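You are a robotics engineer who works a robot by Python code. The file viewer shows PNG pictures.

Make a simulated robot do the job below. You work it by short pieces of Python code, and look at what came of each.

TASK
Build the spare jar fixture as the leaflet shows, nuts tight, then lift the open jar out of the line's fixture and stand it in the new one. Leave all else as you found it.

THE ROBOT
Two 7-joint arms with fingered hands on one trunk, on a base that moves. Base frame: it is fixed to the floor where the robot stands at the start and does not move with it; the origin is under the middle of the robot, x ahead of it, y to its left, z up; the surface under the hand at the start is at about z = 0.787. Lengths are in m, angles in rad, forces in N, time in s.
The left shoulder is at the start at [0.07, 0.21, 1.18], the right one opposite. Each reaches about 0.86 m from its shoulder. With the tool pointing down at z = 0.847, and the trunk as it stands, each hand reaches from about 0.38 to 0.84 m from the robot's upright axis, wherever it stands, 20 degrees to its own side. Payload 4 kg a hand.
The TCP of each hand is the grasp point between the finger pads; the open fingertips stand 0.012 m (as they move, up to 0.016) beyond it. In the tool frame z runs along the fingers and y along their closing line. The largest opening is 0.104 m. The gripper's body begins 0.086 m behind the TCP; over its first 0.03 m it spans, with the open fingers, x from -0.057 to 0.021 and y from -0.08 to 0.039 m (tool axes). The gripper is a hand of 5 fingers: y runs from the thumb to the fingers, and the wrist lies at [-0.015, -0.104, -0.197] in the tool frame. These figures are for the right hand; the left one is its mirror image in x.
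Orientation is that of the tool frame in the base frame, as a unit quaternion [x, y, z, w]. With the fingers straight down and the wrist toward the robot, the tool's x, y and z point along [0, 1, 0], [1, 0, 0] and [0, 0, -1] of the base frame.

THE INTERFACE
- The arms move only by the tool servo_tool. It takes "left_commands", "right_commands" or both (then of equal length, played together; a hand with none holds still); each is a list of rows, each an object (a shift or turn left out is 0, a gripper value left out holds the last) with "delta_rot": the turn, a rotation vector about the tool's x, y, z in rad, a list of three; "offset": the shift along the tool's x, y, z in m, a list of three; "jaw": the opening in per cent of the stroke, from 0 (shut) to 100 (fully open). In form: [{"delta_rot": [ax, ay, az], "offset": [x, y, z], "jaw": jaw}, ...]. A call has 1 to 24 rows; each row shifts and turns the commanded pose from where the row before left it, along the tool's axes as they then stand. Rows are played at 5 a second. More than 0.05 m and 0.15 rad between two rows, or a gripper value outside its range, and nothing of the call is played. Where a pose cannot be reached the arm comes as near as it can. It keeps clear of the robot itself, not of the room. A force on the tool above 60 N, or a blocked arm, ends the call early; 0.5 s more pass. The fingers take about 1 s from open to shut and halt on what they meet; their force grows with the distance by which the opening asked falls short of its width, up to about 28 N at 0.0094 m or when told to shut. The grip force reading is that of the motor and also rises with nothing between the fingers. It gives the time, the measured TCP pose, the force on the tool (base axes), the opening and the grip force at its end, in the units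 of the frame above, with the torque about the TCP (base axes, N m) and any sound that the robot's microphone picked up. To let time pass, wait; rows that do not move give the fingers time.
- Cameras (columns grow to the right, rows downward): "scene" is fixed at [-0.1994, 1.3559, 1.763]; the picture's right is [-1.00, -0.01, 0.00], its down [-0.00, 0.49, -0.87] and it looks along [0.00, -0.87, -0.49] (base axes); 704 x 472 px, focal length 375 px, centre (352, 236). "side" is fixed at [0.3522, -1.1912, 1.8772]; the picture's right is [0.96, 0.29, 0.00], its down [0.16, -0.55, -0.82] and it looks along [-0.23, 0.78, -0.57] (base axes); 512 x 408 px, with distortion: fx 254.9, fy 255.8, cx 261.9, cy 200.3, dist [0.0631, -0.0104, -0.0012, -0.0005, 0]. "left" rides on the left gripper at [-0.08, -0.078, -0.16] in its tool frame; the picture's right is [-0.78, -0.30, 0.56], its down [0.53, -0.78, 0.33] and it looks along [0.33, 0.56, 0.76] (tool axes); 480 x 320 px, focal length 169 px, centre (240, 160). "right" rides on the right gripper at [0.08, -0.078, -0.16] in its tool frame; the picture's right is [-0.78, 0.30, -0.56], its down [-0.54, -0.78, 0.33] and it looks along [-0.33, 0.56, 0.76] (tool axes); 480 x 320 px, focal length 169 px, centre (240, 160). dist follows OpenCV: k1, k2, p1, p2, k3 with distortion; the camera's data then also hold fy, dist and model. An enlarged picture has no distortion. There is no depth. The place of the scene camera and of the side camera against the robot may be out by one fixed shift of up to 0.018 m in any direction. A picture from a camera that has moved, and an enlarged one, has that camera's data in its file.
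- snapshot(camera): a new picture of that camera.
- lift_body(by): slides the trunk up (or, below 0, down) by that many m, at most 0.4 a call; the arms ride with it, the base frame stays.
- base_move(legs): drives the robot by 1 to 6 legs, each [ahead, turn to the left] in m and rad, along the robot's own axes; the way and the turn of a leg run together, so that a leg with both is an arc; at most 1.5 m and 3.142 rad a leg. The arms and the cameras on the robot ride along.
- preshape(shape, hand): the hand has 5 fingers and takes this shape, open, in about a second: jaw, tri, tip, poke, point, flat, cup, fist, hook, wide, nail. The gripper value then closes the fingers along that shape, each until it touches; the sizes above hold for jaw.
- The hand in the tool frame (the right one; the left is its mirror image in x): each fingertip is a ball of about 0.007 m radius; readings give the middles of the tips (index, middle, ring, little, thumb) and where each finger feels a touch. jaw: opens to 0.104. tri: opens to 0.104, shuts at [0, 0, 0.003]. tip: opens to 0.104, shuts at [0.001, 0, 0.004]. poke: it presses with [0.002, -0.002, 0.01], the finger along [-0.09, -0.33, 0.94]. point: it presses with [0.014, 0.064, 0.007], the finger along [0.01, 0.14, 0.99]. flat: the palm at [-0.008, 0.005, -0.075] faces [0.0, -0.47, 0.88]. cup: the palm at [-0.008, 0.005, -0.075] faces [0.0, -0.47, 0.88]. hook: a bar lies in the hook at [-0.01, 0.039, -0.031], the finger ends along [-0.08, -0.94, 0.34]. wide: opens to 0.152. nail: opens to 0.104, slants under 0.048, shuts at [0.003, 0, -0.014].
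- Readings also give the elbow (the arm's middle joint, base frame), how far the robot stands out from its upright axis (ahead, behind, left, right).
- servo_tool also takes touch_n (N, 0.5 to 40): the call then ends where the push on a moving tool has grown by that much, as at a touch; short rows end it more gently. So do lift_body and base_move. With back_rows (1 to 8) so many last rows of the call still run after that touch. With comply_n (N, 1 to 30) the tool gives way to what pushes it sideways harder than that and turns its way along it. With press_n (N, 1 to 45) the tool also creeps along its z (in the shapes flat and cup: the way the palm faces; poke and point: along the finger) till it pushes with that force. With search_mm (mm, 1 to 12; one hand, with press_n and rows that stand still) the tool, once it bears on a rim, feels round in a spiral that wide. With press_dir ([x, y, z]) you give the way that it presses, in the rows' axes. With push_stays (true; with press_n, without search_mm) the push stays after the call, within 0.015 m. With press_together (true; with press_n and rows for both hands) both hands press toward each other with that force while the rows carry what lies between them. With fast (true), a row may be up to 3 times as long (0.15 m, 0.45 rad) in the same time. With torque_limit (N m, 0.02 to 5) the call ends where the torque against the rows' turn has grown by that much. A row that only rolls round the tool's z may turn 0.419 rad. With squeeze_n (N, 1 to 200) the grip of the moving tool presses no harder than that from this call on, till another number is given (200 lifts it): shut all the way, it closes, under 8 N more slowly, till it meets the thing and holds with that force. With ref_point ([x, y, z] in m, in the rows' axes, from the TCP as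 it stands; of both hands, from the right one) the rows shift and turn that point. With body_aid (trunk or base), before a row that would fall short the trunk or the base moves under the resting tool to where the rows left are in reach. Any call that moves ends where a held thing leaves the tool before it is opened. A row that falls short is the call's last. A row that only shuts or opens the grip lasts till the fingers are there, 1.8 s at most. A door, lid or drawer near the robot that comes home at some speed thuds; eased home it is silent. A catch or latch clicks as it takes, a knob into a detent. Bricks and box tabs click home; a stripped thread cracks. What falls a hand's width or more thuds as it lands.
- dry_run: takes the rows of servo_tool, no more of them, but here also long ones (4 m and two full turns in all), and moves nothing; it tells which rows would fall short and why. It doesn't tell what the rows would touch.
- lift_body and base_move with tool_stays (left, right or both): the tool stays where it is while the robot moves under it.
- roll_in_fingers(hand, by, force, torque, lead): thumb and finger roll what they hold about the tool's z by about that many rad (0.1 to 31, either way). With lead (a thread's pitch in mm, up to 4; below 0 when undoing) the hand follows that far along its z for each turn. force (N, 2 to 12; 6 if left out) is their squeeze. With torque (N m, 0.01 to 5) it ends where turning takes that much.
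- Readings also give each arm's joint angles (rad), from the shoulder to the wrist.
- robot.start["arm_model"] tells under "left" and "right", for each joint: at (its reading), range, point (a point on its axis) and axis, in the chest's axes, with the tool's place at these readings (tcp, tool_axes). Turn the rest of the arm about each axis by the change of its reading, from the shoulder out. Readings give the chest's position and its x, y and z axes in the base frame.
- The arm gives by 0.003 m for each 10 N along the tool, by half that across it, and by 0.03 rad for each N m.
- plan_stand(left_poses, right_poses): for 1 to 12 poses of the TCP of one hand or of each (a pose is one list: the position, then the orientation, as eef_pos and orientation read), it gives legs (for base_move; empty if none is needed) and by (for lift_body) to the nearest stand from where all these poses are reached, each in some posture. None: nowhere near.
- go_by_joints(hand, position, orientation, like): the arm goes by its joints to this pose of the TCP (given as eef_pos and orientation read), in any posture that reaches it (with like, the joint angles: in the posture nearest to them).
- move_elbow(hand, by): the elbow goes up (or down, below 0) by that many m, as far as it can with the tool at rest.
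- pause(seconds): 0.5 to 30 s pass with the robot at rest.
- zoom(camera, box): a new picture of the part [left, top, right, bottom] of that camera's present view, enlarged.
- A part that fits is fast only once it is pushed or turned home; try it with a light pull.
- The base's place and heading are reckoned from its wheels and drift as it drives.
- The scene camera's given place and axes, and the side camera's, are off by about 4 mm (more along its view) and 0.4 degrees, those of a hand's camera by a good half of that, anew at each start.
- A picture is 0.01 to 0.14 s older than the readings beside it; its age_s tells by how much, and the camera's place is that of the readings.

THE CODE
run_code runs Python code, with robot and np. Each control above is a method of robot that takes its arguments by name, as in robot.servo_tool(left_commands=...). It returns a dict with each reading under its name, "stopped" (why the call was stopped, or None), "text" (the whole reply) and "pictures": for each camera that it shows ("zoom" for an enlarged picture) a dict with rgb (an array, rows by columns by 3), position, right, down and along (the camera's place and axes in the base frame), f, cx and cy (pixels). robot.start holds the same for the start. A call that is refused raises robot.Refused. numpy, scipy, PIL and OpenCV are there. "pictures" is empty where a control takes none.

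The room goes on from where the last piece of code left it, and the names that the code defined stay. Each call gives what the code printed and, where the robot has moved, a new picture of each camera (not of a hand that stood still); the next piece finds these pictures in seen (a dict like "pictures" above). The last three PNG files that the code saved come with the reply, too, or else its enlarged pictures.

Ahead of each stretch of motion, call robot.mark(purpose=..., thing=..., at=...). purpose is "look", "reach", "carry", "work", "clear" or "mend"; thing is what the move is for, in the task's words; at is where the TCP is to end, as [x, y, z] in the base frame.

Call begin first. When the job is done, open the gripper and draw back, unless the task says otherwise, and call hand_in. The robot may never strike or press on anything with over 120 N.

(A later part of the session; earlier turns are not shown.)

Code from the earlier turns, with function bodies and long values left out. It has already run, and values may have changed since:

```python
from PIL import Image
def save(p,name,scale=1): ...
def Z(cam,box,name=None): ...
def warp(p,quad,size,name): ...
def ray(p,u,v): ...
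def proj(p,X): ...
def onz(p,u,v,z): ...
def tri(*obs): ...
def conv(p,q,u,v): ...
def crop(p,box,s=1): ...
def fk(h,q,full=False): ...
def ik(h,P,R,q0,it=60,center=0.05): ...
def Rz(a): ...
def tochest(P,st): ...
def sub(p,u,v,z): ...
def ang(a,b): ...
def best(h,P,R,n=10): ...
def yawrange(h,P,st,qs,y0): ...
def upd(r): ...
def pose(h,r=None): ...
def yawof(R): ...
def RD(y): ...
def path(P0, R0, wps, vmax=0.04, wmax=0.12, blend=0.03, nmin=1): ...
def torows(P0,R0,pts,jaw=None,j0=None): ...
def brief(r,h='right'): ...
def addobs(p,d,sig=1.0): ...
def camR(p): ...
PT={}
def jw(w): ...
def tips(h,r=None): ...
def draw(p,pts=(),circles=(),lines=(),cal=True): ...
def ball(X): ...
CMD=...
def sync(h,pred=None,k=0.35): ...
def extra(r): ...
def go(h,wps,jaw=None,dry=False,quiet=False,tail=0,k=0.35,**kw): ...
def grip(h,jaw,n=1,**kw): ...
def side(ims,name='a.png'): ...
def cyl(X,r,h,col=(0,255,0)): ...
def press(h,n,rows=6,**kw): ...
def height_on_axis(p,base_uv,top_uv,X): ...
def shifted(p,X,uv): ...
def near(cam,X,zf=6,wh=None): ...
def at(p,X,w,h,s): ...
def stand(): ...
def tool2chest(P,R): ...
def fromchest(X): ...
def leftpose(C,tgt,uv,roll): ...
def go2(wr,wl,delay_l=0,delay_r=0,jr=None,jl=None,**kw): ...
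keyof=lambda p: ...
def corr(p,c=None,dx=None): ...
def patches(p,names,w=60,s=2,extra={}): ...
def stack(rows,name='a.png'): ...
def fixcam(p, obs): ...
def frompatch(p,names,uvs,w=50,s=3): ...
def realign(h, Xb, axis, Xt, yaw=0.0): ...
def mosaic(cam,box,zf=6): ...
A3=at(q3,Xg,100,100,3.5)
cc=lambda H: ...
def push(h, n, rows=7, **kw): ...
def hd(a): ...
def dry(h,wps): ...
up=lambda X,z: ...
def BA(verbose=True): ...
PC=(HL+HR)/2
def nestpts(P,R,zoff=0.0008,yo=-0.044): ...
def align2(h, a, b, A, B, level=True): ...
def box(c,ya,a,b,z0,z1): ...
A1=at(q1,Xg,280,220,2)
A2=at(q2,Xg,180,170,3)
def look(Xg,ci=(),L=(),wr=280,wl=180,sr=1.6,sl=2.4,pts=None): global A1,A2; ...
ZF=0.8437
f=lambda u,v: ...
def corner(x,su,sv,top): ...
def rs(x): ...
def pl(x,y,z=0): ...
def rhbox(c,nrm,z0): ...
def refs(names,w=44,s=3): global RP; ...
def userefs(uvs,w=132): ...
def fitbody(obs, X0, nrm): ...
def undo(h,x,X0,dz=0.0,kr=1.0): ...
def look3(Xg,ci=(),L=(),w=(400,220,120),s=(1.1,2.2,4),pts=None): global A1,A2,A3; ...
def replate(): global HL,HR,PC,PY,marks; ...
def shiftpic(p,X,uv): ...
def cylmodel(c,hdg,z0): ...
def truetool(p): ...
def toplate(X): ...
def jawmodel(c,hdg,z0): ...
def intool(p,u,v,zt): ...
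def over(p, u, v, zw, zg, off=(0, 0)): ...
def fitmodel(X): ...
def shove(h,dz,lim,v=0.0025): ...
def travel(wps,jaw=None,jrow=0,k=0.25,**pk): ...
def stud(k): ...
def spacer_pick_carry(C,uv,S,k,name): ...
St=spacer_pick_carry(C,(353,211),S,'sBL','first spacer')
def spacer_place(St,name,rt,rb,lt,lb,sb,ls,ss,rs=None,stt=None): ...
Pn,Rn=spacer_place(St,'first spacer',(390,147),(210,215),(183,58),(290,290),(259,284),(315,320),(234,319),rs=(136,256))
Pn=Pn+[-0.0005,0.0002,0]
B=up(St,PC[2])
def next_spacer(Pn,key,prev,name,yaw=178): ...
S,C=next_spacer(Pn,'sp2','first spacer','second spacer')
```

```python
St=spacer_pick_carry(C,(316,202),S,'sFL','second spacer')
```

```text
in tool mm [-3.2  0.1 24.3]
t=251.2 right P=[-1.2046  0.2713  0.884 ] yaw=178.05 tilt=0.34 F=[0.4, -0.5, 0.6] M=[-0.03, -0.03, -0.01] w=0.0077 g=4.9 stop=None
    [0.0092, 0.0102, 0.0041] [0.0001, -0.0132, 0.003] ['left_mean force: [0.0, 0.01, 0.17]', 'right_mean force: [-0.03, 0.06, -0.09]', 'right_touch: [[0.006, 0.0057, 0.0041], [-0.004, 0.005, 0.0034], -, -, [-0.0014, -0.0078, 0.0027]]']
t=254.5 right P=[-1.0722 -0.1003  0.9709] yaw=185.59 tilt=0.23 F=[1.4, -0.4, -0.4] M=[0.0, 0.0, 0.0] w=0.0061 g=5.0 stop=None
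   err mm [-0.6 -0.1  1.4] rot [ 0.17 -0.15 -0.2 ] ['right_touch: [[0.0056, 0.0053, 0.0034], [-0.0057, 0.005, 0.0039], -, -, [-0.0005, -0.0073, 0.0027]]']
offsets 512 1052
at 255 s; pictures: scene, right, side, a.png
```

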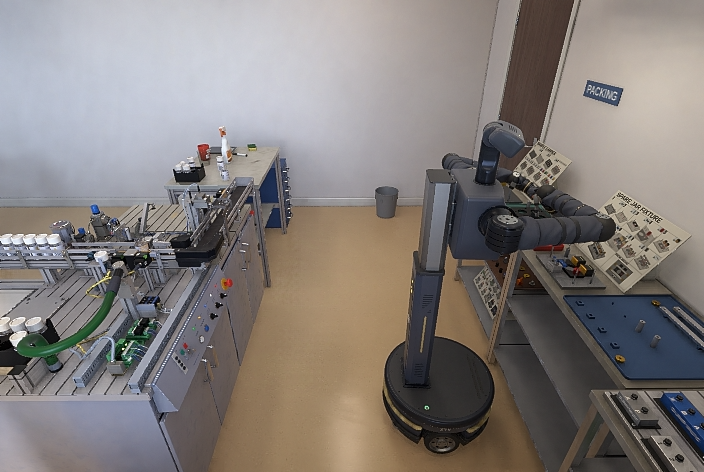

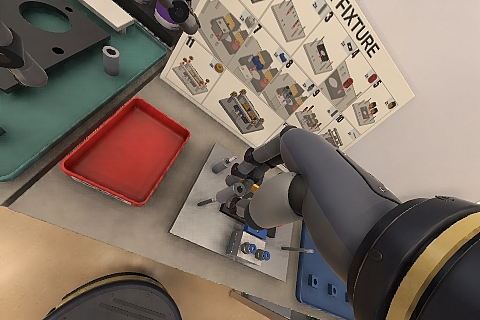

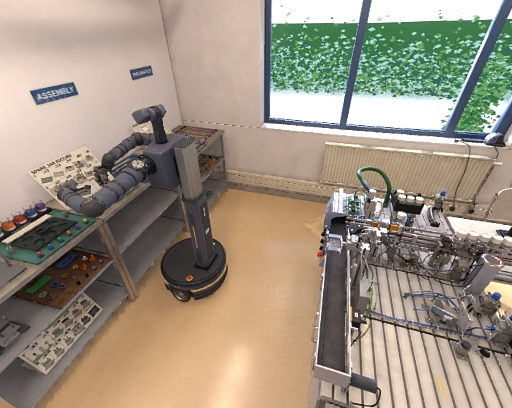

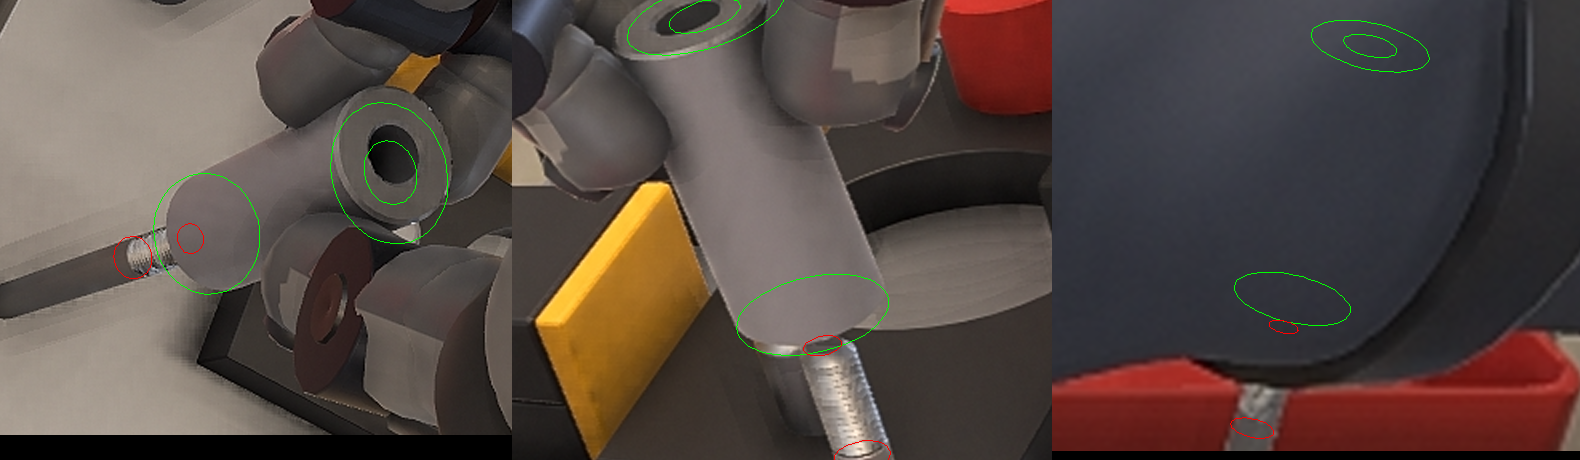

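```python
def spacer_place(St,name,rt,rb,lt,lb,sb,ls,ss,rs=None,stt=None):
    B1=A1 if rs is None else shiftpic(A1,St-[0,0,0.017],rs); B2=shiftpic(A2,St,ls); B3=None if ss is None else shiftpic(A3,St,ss)
    f=lambda B,uv:(corr(B),uv[0]+.5,uv[1]+.5)
    t_,e1=tri(*([f(B1,rt),f(B2,lt)]+([f(B3,stt)] if stt else []))); b_,e2=tri(*([f(B1,rb),f(B2,lb)]+([f(B3,sb)] if sb else [])))
    print('top',toplate(t_)-toplate(St),np.round(e1,4),'bottom',toplate(b_)-toplate(St),np.round(e2,4))
    Pn,Rn=realign('right',b_,(t_-b_)*[0.6,0.6,1],St+[0,0,0.003])
    robot.mark(purpose='work',thing=name,at=up(Pn,0.8945).tolist())
    r=go('right',[(Pn+[0,0,0],Rn),(Pn+[0,0,-0.012],None)],vmax=0.003,touch_n=3.5,blend=0,k=0)
    if not r['stopped']:
        r=go('right',[(Pn+[0,0,-0.0745],None)],vmax=0.005,touch_n=7,blend=0,k=0)
    print('dz',pose('right')[0][2]-Pn[2])
    B=up(St,PC[2]); look3(B+[0,0,0.04],cyl(B,0.008,0.044),[],w=(320,300,110),s=(1.0,1.1,3),pts=[St])
    return Pn,Rn
Pn,Rn=spacer_place(St,'second spacer',(394,154),(217,230),(183,17),(295,301),None,(312,346),None,rs=(144,256))
```

```text
top [-1.7  0.7 49.9] [0.0004 0.0004] bottom [-1.3 -0.7  8.1] [0.0001 0.0001]
t=256.6 right P=[-1.0736 -0.0991  0.9524] yaw=185.59 tilt=1.24 F=[0.0, -0.5, 0.2] M=[0.03, 0.01, -0.01] w=0.0061 g=4.2 stop=None
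   err mm [-1.8 -0.3  0.1] rot [ 0.17  0.06 -0.2 ] ['right_touch: [[0.0057, 0.0054, 0.0031], [-0.0044, 0.0052, 0.0042], -, -, [-0.0003, -0.0084, 0.003]]']
t=258.0 right P=[-1.073  -0.0994  0.9461] yaw=185.51 tilt=1.31 F=[0.5, 0.0, 1.5] M=[-0.02, 0.01, 0.02] w=0.0068 g=5.7 stop=stopped in row 4 (right hand): the force on the tool changed by as much as was asked; the commanded pose now lies on the row's line, as far along as the tool got
   err mm [-1.2 -0.6 56.3] rot [ 0.24  0.14 -0.28] ['right_touch: [[0.0055, 0.0049, 0.0035], [-0.0048, 0.0052, 0.003], -, -, [-0.0013, -0.0078, 0.003]]', "stopped in row 4 (right hand): the force on the tool changed by as much as was asked; the commanded pose now lies on the row's line, as far along as the tool got"]
dz -0.018229858121814768
offsets 320 650
at 258 s; pictures: scene, right, side, a.png
```

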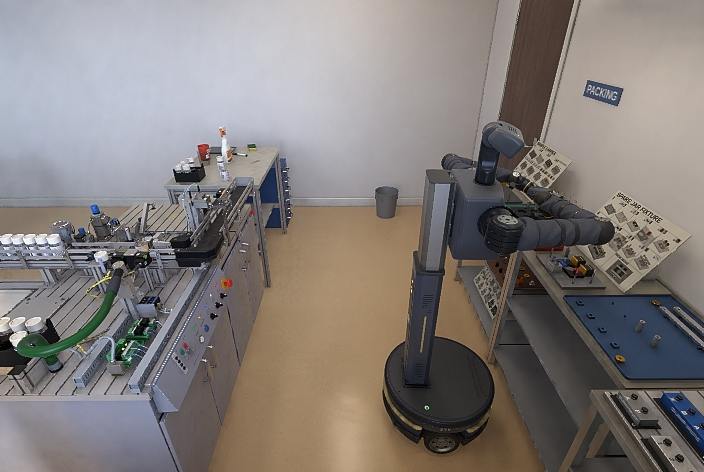

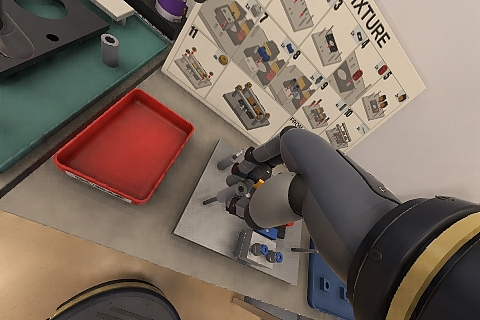

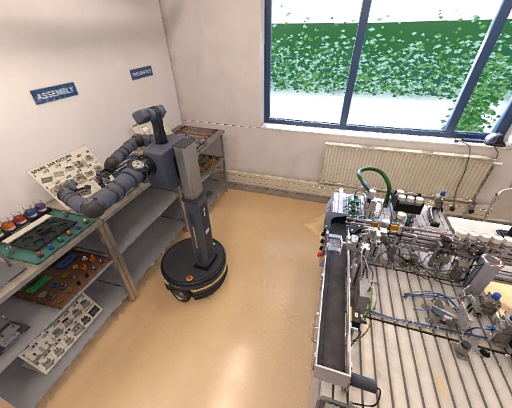

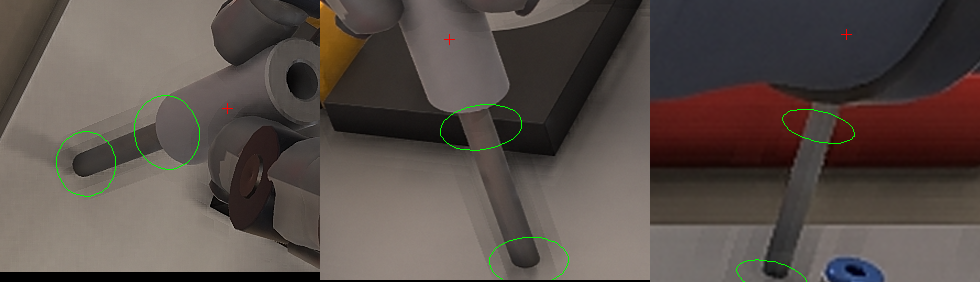

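```python
import inspect
print(CMD['right'], Pn, St, pose('right'))
```

```text
(array([-1.073 , -0.0994,  0.9461]), array([[ 0.0961, -0.9951, -0.0225],
       [-0.9954, -0.096 , -0.0039],
       [ 0.0017,  0.0227, -0.9997]])) [-1.0718 -0.0988  0.9643] [-1.0728 -0.1004  0.9257] (array([-1.073 , -0.0994,  0.9461]), array([[ 0.0961, -0.9951, -0.0225],
       [-0.9954, -0.096 , -0.0039],
       [ 0.0017,  0.0227, -0.9997]]))
at 258 s; pictures: none, as the robot has not moved
```

```python
B=up(St,PC[2]); zb=0.9461-0.0388
look3(up(St,0.925),cyl(up(St,zb),0.008,0.044)+[(up(St,zb+0.044),0.0036)],[[B,St]],w=(320,270,110),s=(1.6,2,4.8),pts=[St])
```

```text
offsets 512 1052
at 258 s; pictures: a.png
```

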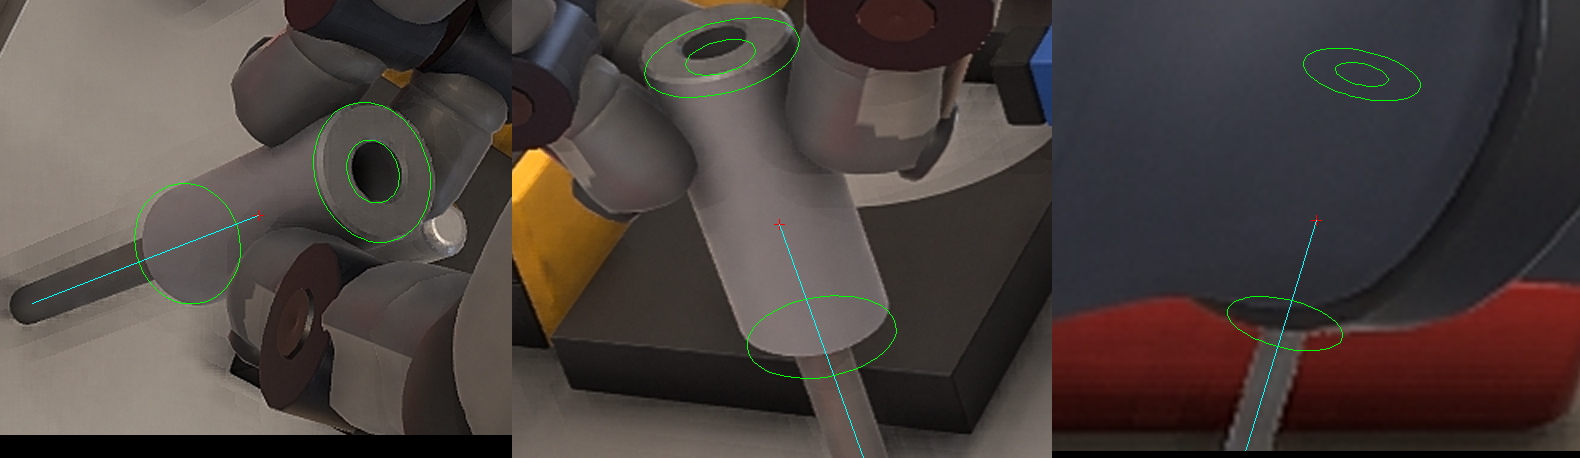

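```python
for A in (A1,A2):
    d=St-A['position']; d[2]=0; d/=np.linalg.norm(d); print(np.round(d,2), np.round(A['right'],2))
robot.mark(purpose='work',thing='spacer 2',at=up(Pn,0.8935).tolist())
z_now=0.9461
CMD['right']=(up(Pn,z_now),Rn); Pn=Pn+np.array([0.0008,0.0,0])
r=go('right',[(up(Pn,z_now+0.0006),None),(up(Pn,0.891),None)],vmax=0.005,touch_n=7,blend=0,k=0)
look3(B+[0,0,0.04],cyl(B,0.008,0.044),[],w=(320,300,110),s=(1.0,1.1,3),pts=[St])
```

```text
[-0.78  0.63  0.  ] [-0.36  0.75  0.56]
[-0.61  0.79  0.  ] [ 0.45  0.73 -0.52]
t=261.1 right P=[-1.0717 -0.1006  0.8916] yaw=185.43 tilt=1.49 F=[-1.5, 0.7, 4.1] M=[0.01, 0.05, 0.03] w=0.0054 g=7.0 stop=None
   err mm [-0.7 -1.8  0.6] rot [ 0.07  0.3  -0.36] ['right_touch: [[0.0053, 0.0049, 0.0042], [-0.0049, 0.005, 0.003], -, -, [-0.001, -0.0075, 0.0034]]']
offsets 320 650
at 261 s; pictures: scene, right, side, a.png
```

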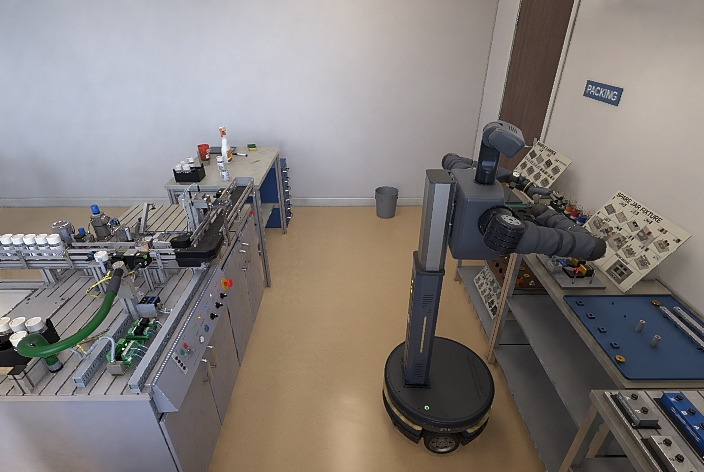

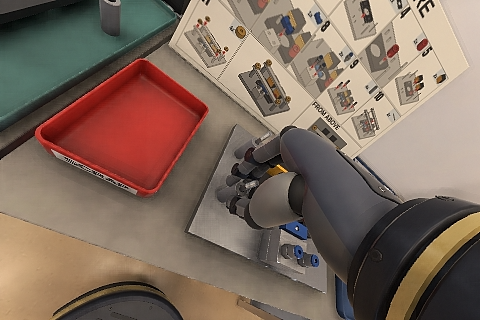

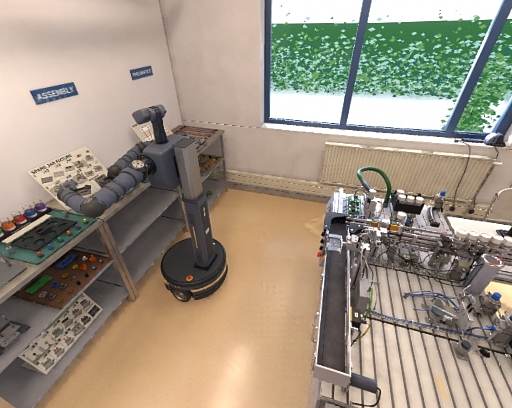

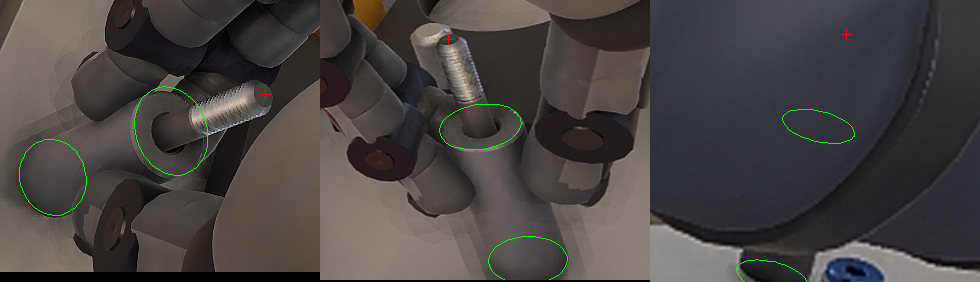

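```python
S,C=next_spacer(Pn,'sp3','spacer 2','spacer 3')
```

```text
t=265.8 right P=[-1.2118  0.3407  0.9122] yaw=177.57 tilt=0.26 F=[-1.1, 0.3, 0.4] M=[0.0, 0.0, -0.01] w=0.0292 g=0.1 stop=None
   err [1.  1.  0.2] []
at 266 s; pictures: scene, right, side, a.png
```

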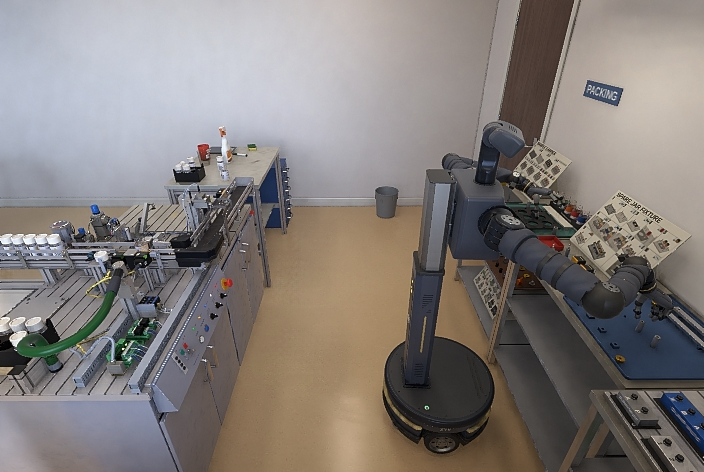

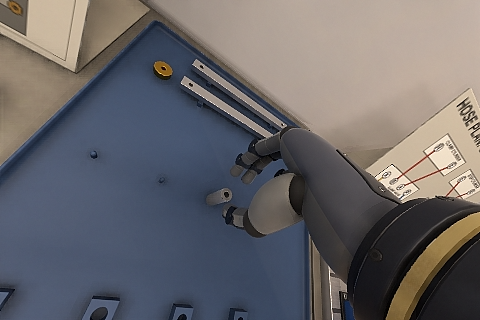

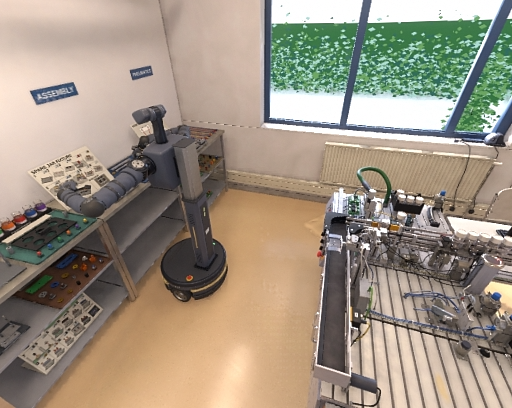

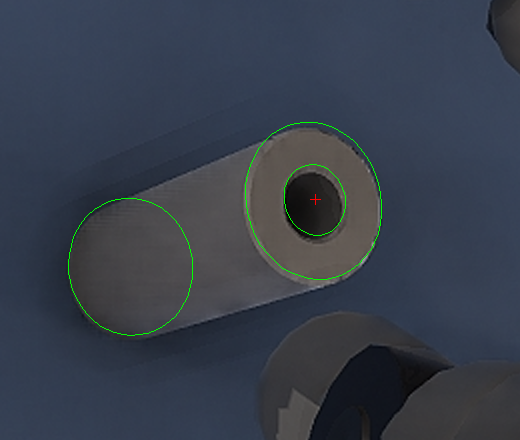

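```python
RM2=mosaic('right',[140,50,300,150],6)
St=spacer_pick_carry(C,(314,206),S,'sBR','spacer 3')
```

```text
in tool mm [-1.1  0.1 24.8]
t=268.5 right P=[-1.2113  0.3405  0.8825] yaw=177.57 tilt=0.32 F=[0.4, -0.2, -0.4] M=[0.0, 0.01, 0.02] w=0.0046 g=5.0 stop=None
    [0.0098, 0.0085, 0.0043] [0.0001, -0.0129, 0.0035] ['left_mean force: [-0.11, 0.09, -0.3]', 'right_mean force: [0.0, -0.22, 0.13]', 'right_touch: [[0.0062, 0.004, 0.0052], [-0.0049, 0.0063, 0.0039], -, -, [-0.0004, -0.0069, 0.0028]]']
t=271.2 right P=[-1.1592  0.0876  0.9667] yaw=185.59 tilt=0.32 F=[0.0, 0.6, 0.4] M=[-0.01, 0.02, -0.01] w=0.0037 g=4.9 stop=None
   err mm [ 1.7 -0.1 -2.8] rot [ 0.32  0.02 -0.2 ] ['right_touch: [[0.0055, 0.004, 0.0053], [-0.0052, 0.0075, 0.0038], -, -, [-0.0002, -0.0068, 0.0033]]']
offsets 512 1052
at 271 s; pictures: scene, right, side, a.png
```

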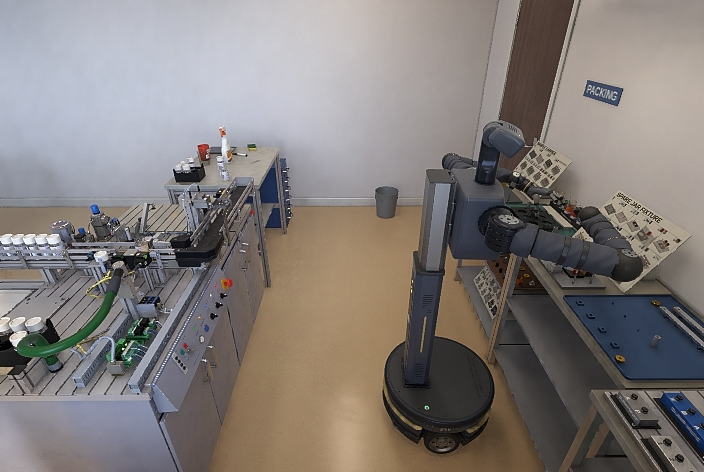

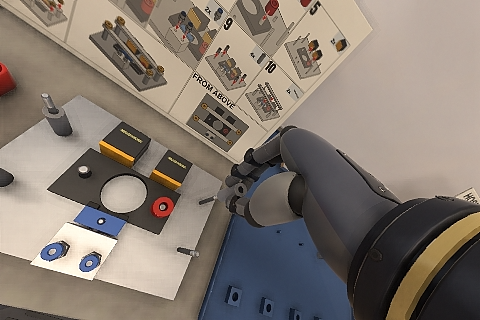

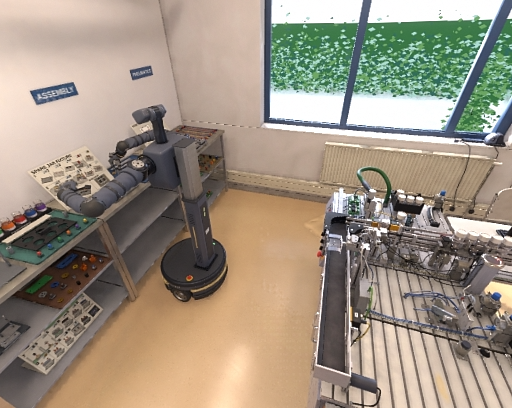

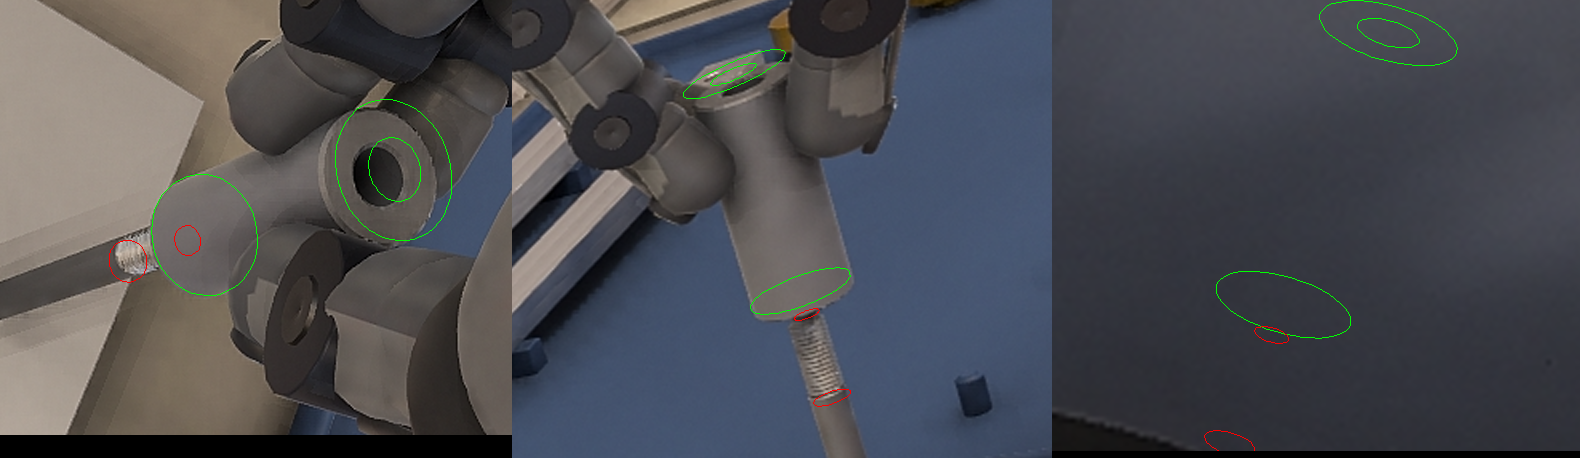

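```python
a=Image.fromarray(A1['rgb']).crop((60,80,460,340)).resize((800,520),Image.LANCZOS)
b=Image.fromarray(A2['rgb']).crop((150,30,400,440)).resize((500,820),Image.LANCZOS)
side([a,b])
```

```text
at 271 s; pictures: a.png
```

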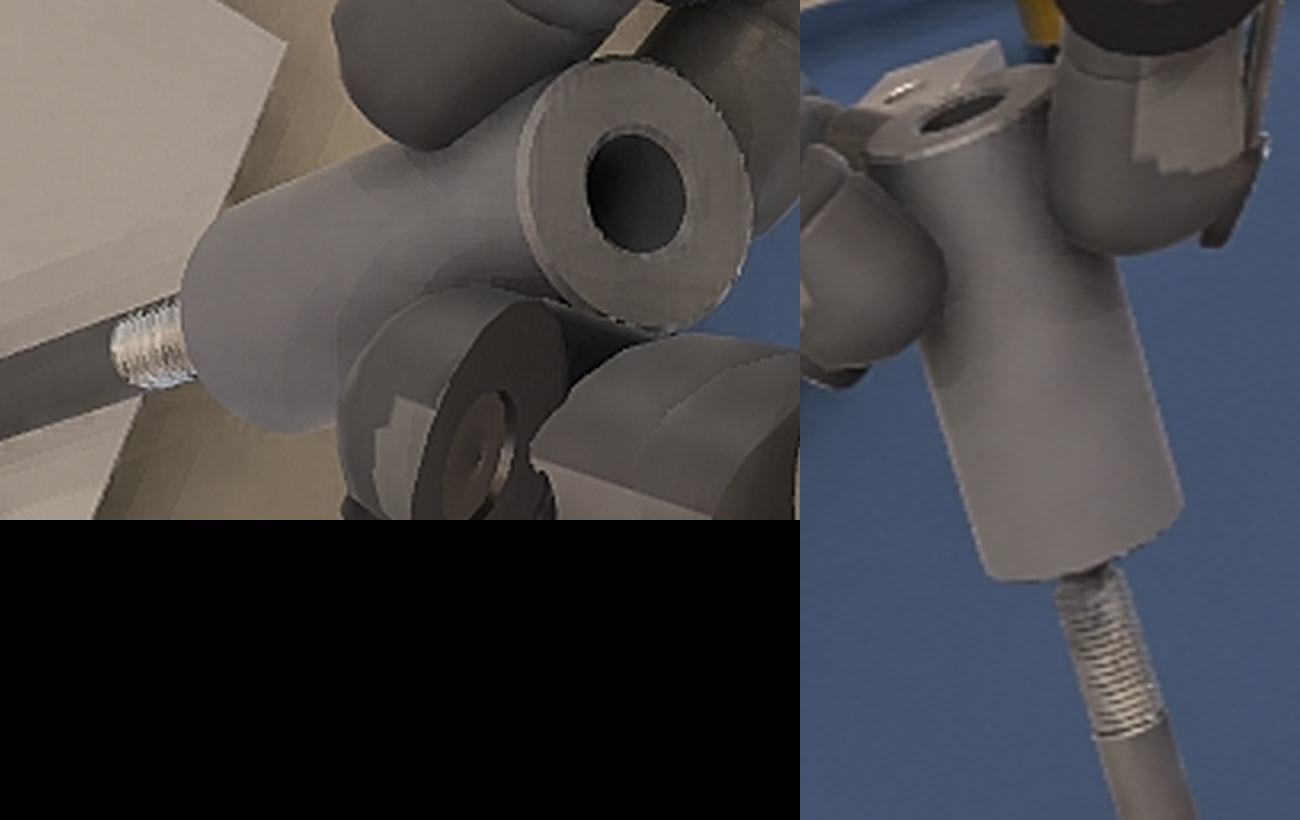

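```python
Pn,Rn=spacer_place(St,'spacer 3',(378.5,176),(203.5,236.5),(231,86.5),(292.3,299.3),None,(293.5,317),None,rs=(135,253.5))
```

```text
top [-0.8 -1.6 46.9] [0. 0.] bottom [ 0.3 -0.7  3.4] [0.0001 0.0001]
t=272.9 right P=[-1.1622  0.088   0.9552] yaw=185.52 tilt=0.69 F=[0.2, -0.4, 0.0] M=[0.01, 0.0, -0.04] w=0.0036 g=4.9 stop=None
   err mm [-0.1  0.2 -1.9] rot [ 0.32  0.31 -0.27] ['right_touch: [[0.0059, 0.0041, 0.0034], [-0.0053, 0.0067, 0.0044], -, -, [-0.0002, -0.0072, 0.0021]]']
t=276.2 right P=[-1.1628  0.0881  0.8943] yaw=185.52 tilt=0.69 F=[0.9, 1.1, 0.3] M=[0.01, 0.0, -0.01] w=0.0052 g=5.0 stop=None
   err mm [-0.7  0.3 -0.3] rot [ 0.32  0.31 -0.27] ['right_touch: [[0.0063, 0.0042, 0.0043], [-0.0046, 0.0062, 0.0043], -, -, [0.0001, -0.0077, 0.0041]]']
dz -0.07479131224665414
offsets 320 650
at 276 s; pictures: scene, right, side, a.png
```

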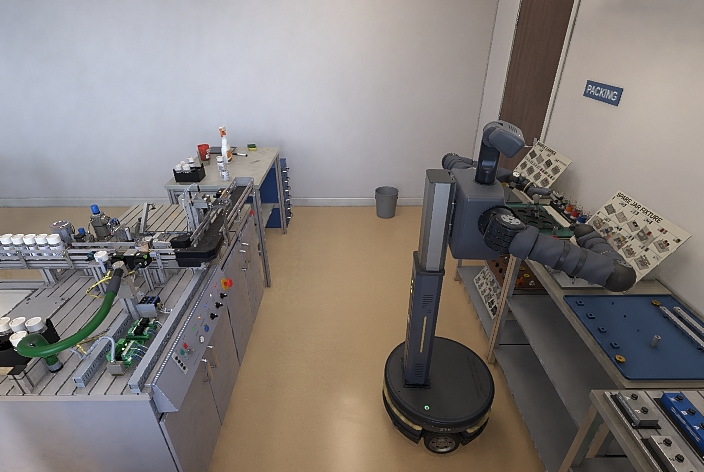

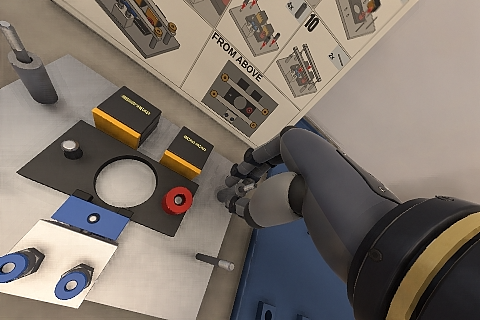

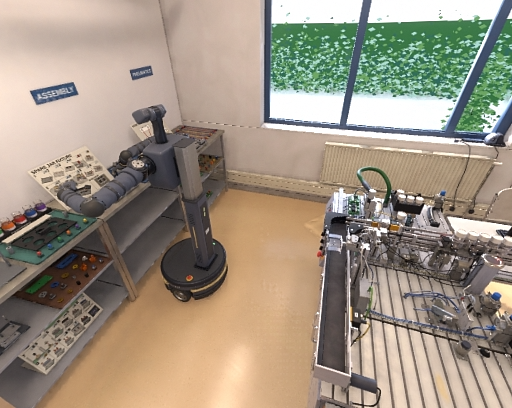

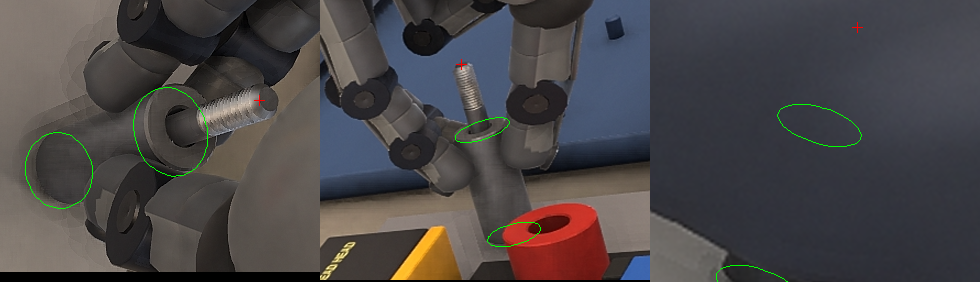

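```python
r=go('right',[(up(Pn,0.8925),None)],vmax=0.005,blend=0,k=0)
robot.mark(purpose='clear',thing='spacer 3',at=up(Pn,0.955).tolist())
r=go('right',[(up(Pn,0.8935),None)],jaw=jw(0.03),tail=1,quiet=True,k=0)
S=PT['sp4'].copy(); robot.mark(purpose='reach',thing='spacer 4',at=up(S,0.8825).tolist())
r=travel([(up(Pn,0.965),None),(up(S,0.96)+[0,-0.02,0],RD(178)),(up(S,0.912),None)],k=0.3,blend=0.016)
q1=near('right',S); C=at(q1,S-[0,0,0.012],260,220,2.0)
draw(C,[S],[(S,0.008),(S,0.0036),(up(S,ZF),0.008)]).save('a.png')
```

```text
t=276.7 right P=[-1.1623  0.0878  0.8943] yaw=185.52 tilt=0.57 F=[1.3, 1.2, 1.9] M=[-0.01, 0.01, -0.02] w=0.0052 g=5.3 stop=None
   err mm [-0.2 -0.   1.8] rot [ 0.4   0.4  -0.27] ['right_touch: [[0.0071, 0.0041, 0.0043], [-0.0049, 0.0065, 0.0038], -, -, [0.0001, -0.0073, 0.0027]]']
t=281.4 right P=[-1.2213  0.4109  0.9144] yaw=178.06 tilt=0.11 F=[0.4, -0.6, -0.3] M=[-0.02, 0.03, -0.01] w=0.0271 g=0.0 stop=None
   err [-1.2  0.3  2.4] []
at 281 s; pictures: scene, right, side, a.png
```

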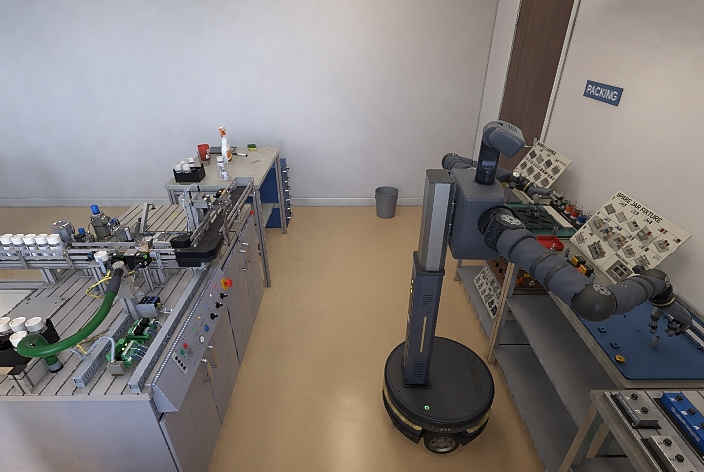

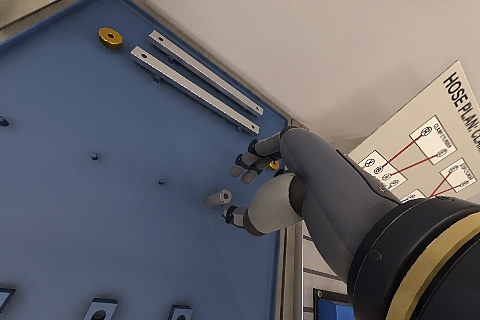

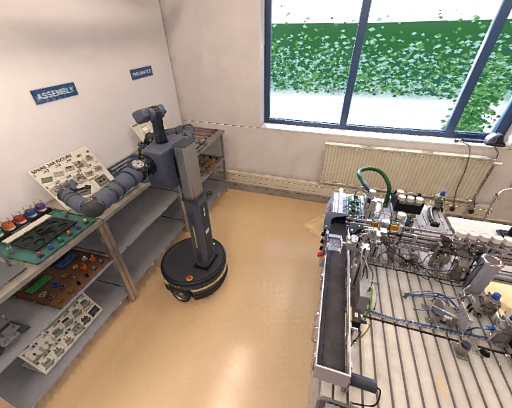

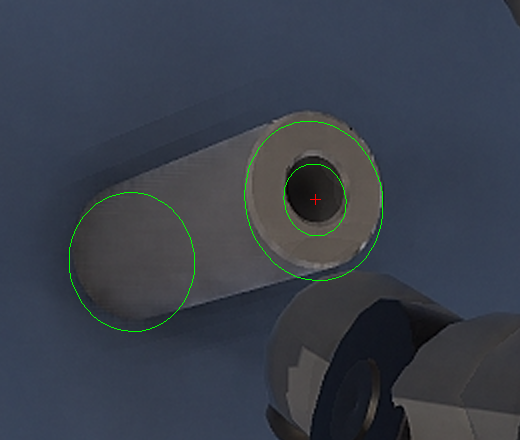

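```python
RM3=mosaic('right',[90,15,290,150],6)
St=spacer_pick_carry(C,(315.5,189.5),S,'sFR','spacer 4')
```

```text
in tool mm [-1.5 -2.  25.5]
t=284.5 right P=[-1.2179  0.4108  0.8818] yaw=178.06 tilt=0.11 F=[0.0, 0.8, 1.1] M=[0.0, 0.03, 0.02] w=0.0064 g=5.3 stop=None
    [0.0102, 0.009, 0.0044] [-0.0007, -0.011, 0.0028] ['left_mean force: [0.04, -0.03, -0.23]', 'right_mean force: [0.1, -0.06, -0.14]', 'right_touch: [[0.0063, 0.0053, 0.0043], [-0.0037, 0.0085, 0.0047], -, -, [-0.0014, -0.0056, 0.0027]]']
t=287.6 right P=[-1.0912  0.0935  0.9675] yaw=185.84 tilt=0.00 F=[0.2, -0.2, -0.2] M=[0.0, 0.04, 0.02] w=0.0047 g=4.8 stop=None
   err mm [ 0.1 -1.4 -1.8] rot [0.   0.   0.05] ['right_touch: [[0.006, 0.0056, 0.0053], [-0.0053, 0.0081, 0.0044], -, -, [-0.0003, -0.006, 0.0023]]']
offsets 512 1052
at 288 s; pictures: scene, right, side, a.png
```

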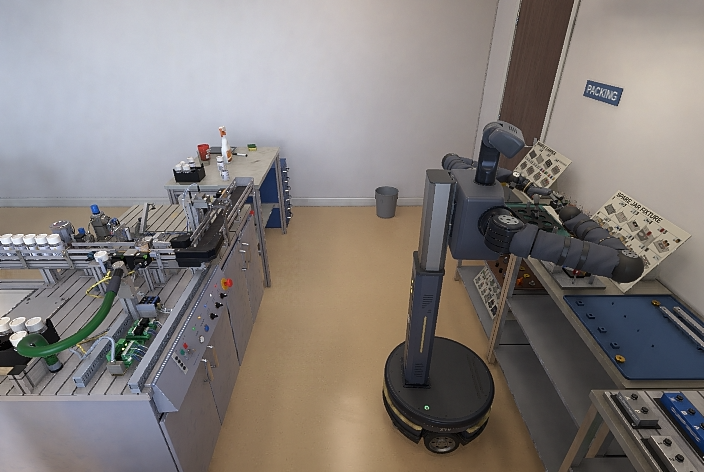

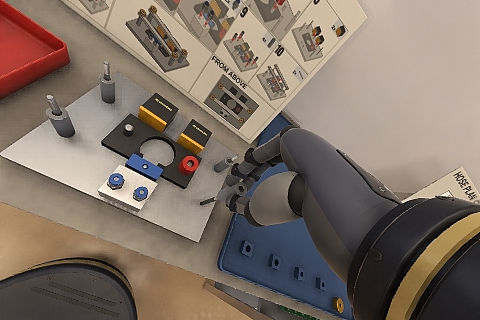

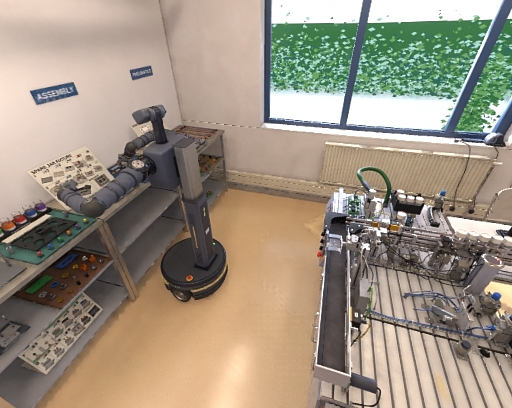

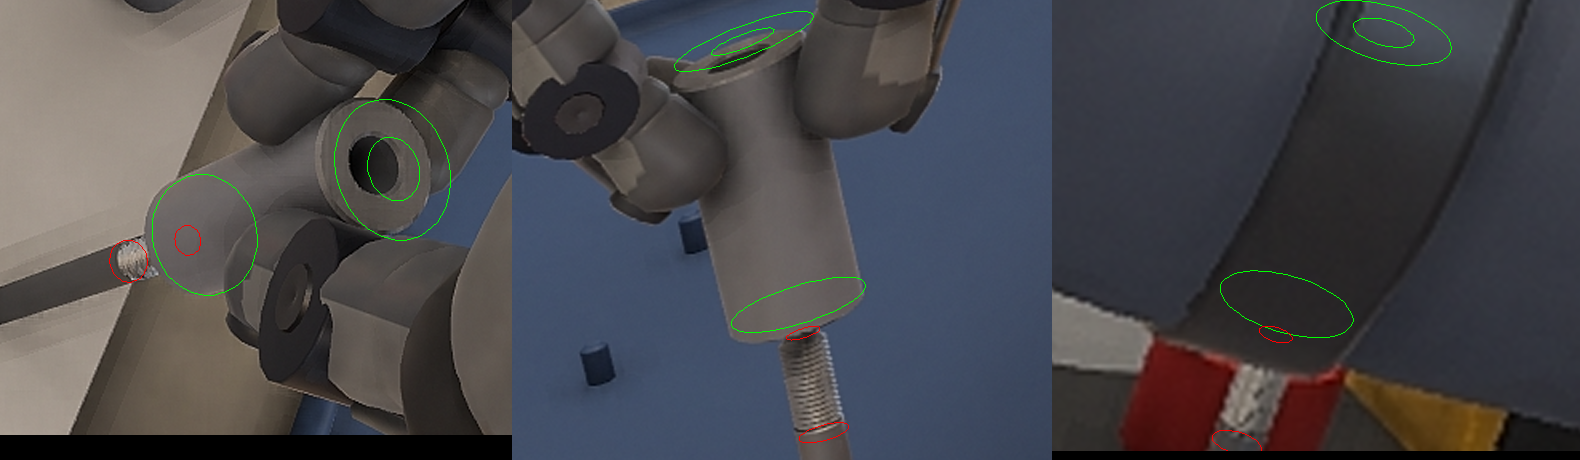

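```python
a=Image.fromarray(A1['rgb']).crop((60,80,460,340)).resize((800,520),Image.LANCZOS)
b=Image.fromarray(A2['rgb']).crop((140,10,390,450)).resize((500,880),Image.LANCZOS)
side([a,b])
```

```text
at 288 s; pictures: a.png
```

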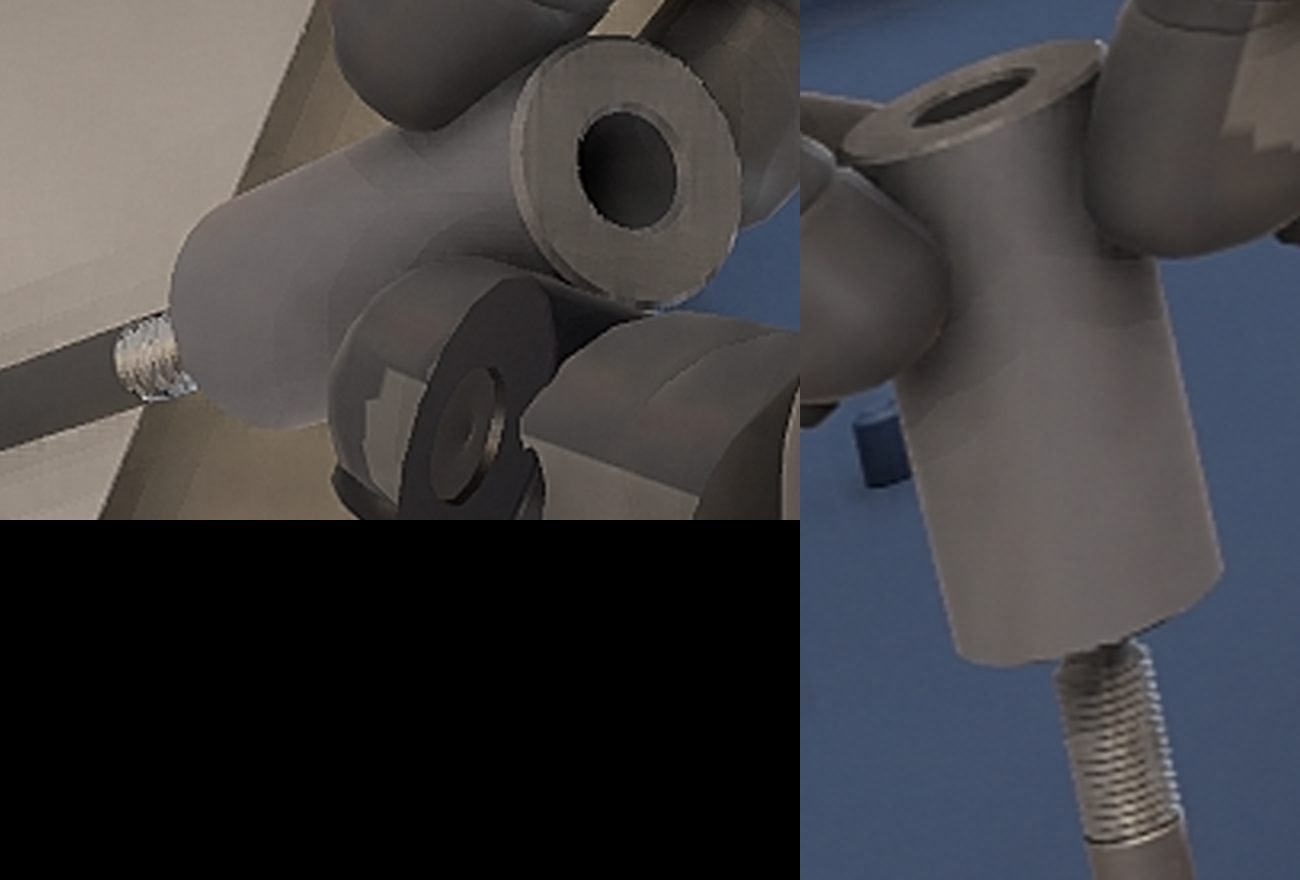

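```python
Pn,Rn=spacer_place(St,'spacer 4',(374,165),(197.5,234),(227.5,58.5),(284.5,315.5),None,(290,334),None,rs=(136,260))
```

```text
top [-2.2 -0.2 47.3] [0.0001 0.0001] bottom [-1.2 -0.3  3.8] [0.0001 0.0001]
t=289.3 right P=[-1.0916  0.0955  0.9563] yaw=185.91 tilt=0.32 F=[0.0, 0.2, 0.6] M=[0.0, 0.0, -0.01] w=0.0047 g=5.1 stop=None
   err mm [ 0.1 -1.1 -0.2] rot [0.46 0.01 0.13] ['right_touch: [[0.006, 0.0056, 0.0054], [-0.0052, 0.0082, 0.004], -, -, [0.0004, -0.0057, 0.0033]]']
t=292.7 right P=[-1.0916  0.0946  0.8929] yaw=186.00 tilt=0.32 F=[2.8, -3.1, 1.0] M=[-0.02, -0.05, 0.0] w=0.0052 g=6.7 stop=None
   err mm [ 0.1 -2.  -1.1] rot [0.46 0.01 0.21] ['right_touch: [[0.0061, 0.0044, 0.0043], [-0.0049, 0.0065, 0.0037], -, -, [-0.0003, -0.0055, 0.0032]]']
dz -0.07563561045898015
offsets 320 650
at 293 s; pictures: scene, right, side, a.png
```

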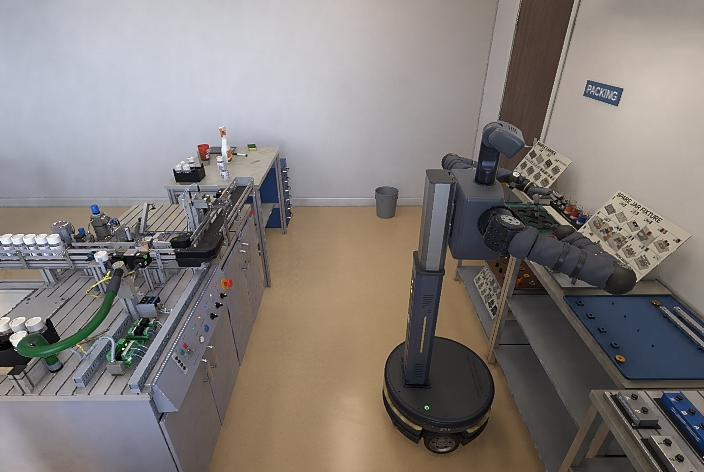

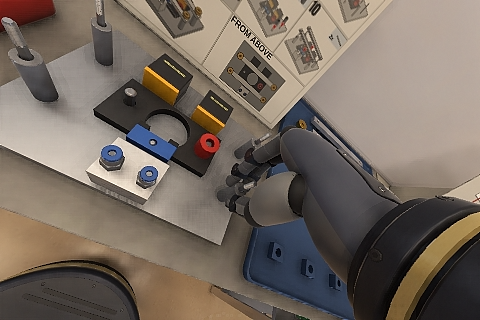

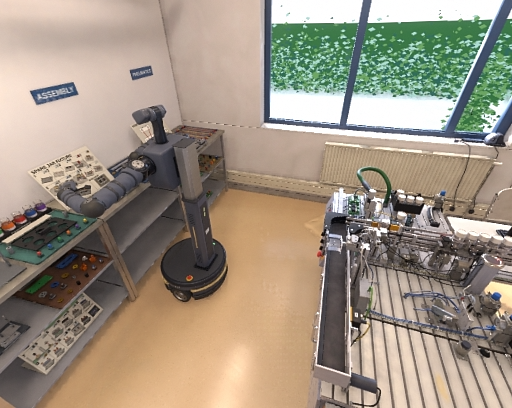

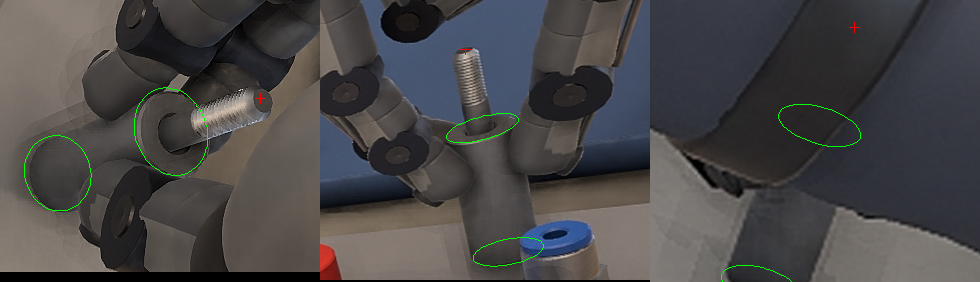

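```python
draw(RM3,[PT[k] for k in('rail1a','rail1b','rail2a','rail2b','nutB')]).save('a.png')
Lf=mosaic('right',[200,0,340,125],6); save(Lf,'b.png',1.3)
print({k:np.round(v,4) for k,v in PT.items() if 'rail' in k or 'nut' in k})
```

```text
{'nutB': array([-1.3534,  0.1894,  0.8579]), 'rail1a': array([-1.3552,  0.2324,  0.8628]), 'rail2a': array([-1.4063,  0.2289,  0.8627]), 'nutF': array([-1.079 ,  0.4852,  0.858 ]), 'rail1b': array([-1.3748,  0.4277,  0.8628]), 'nut3': array([-1.3747,  0.4873,  0.8581]), 'rail2b': array([-1.4256,  0.4241,  0.8629]), 'nut4': array([-1.3362,  0.4966,  0.8581])}
at 293 s; pictures: a.png, b.png
```

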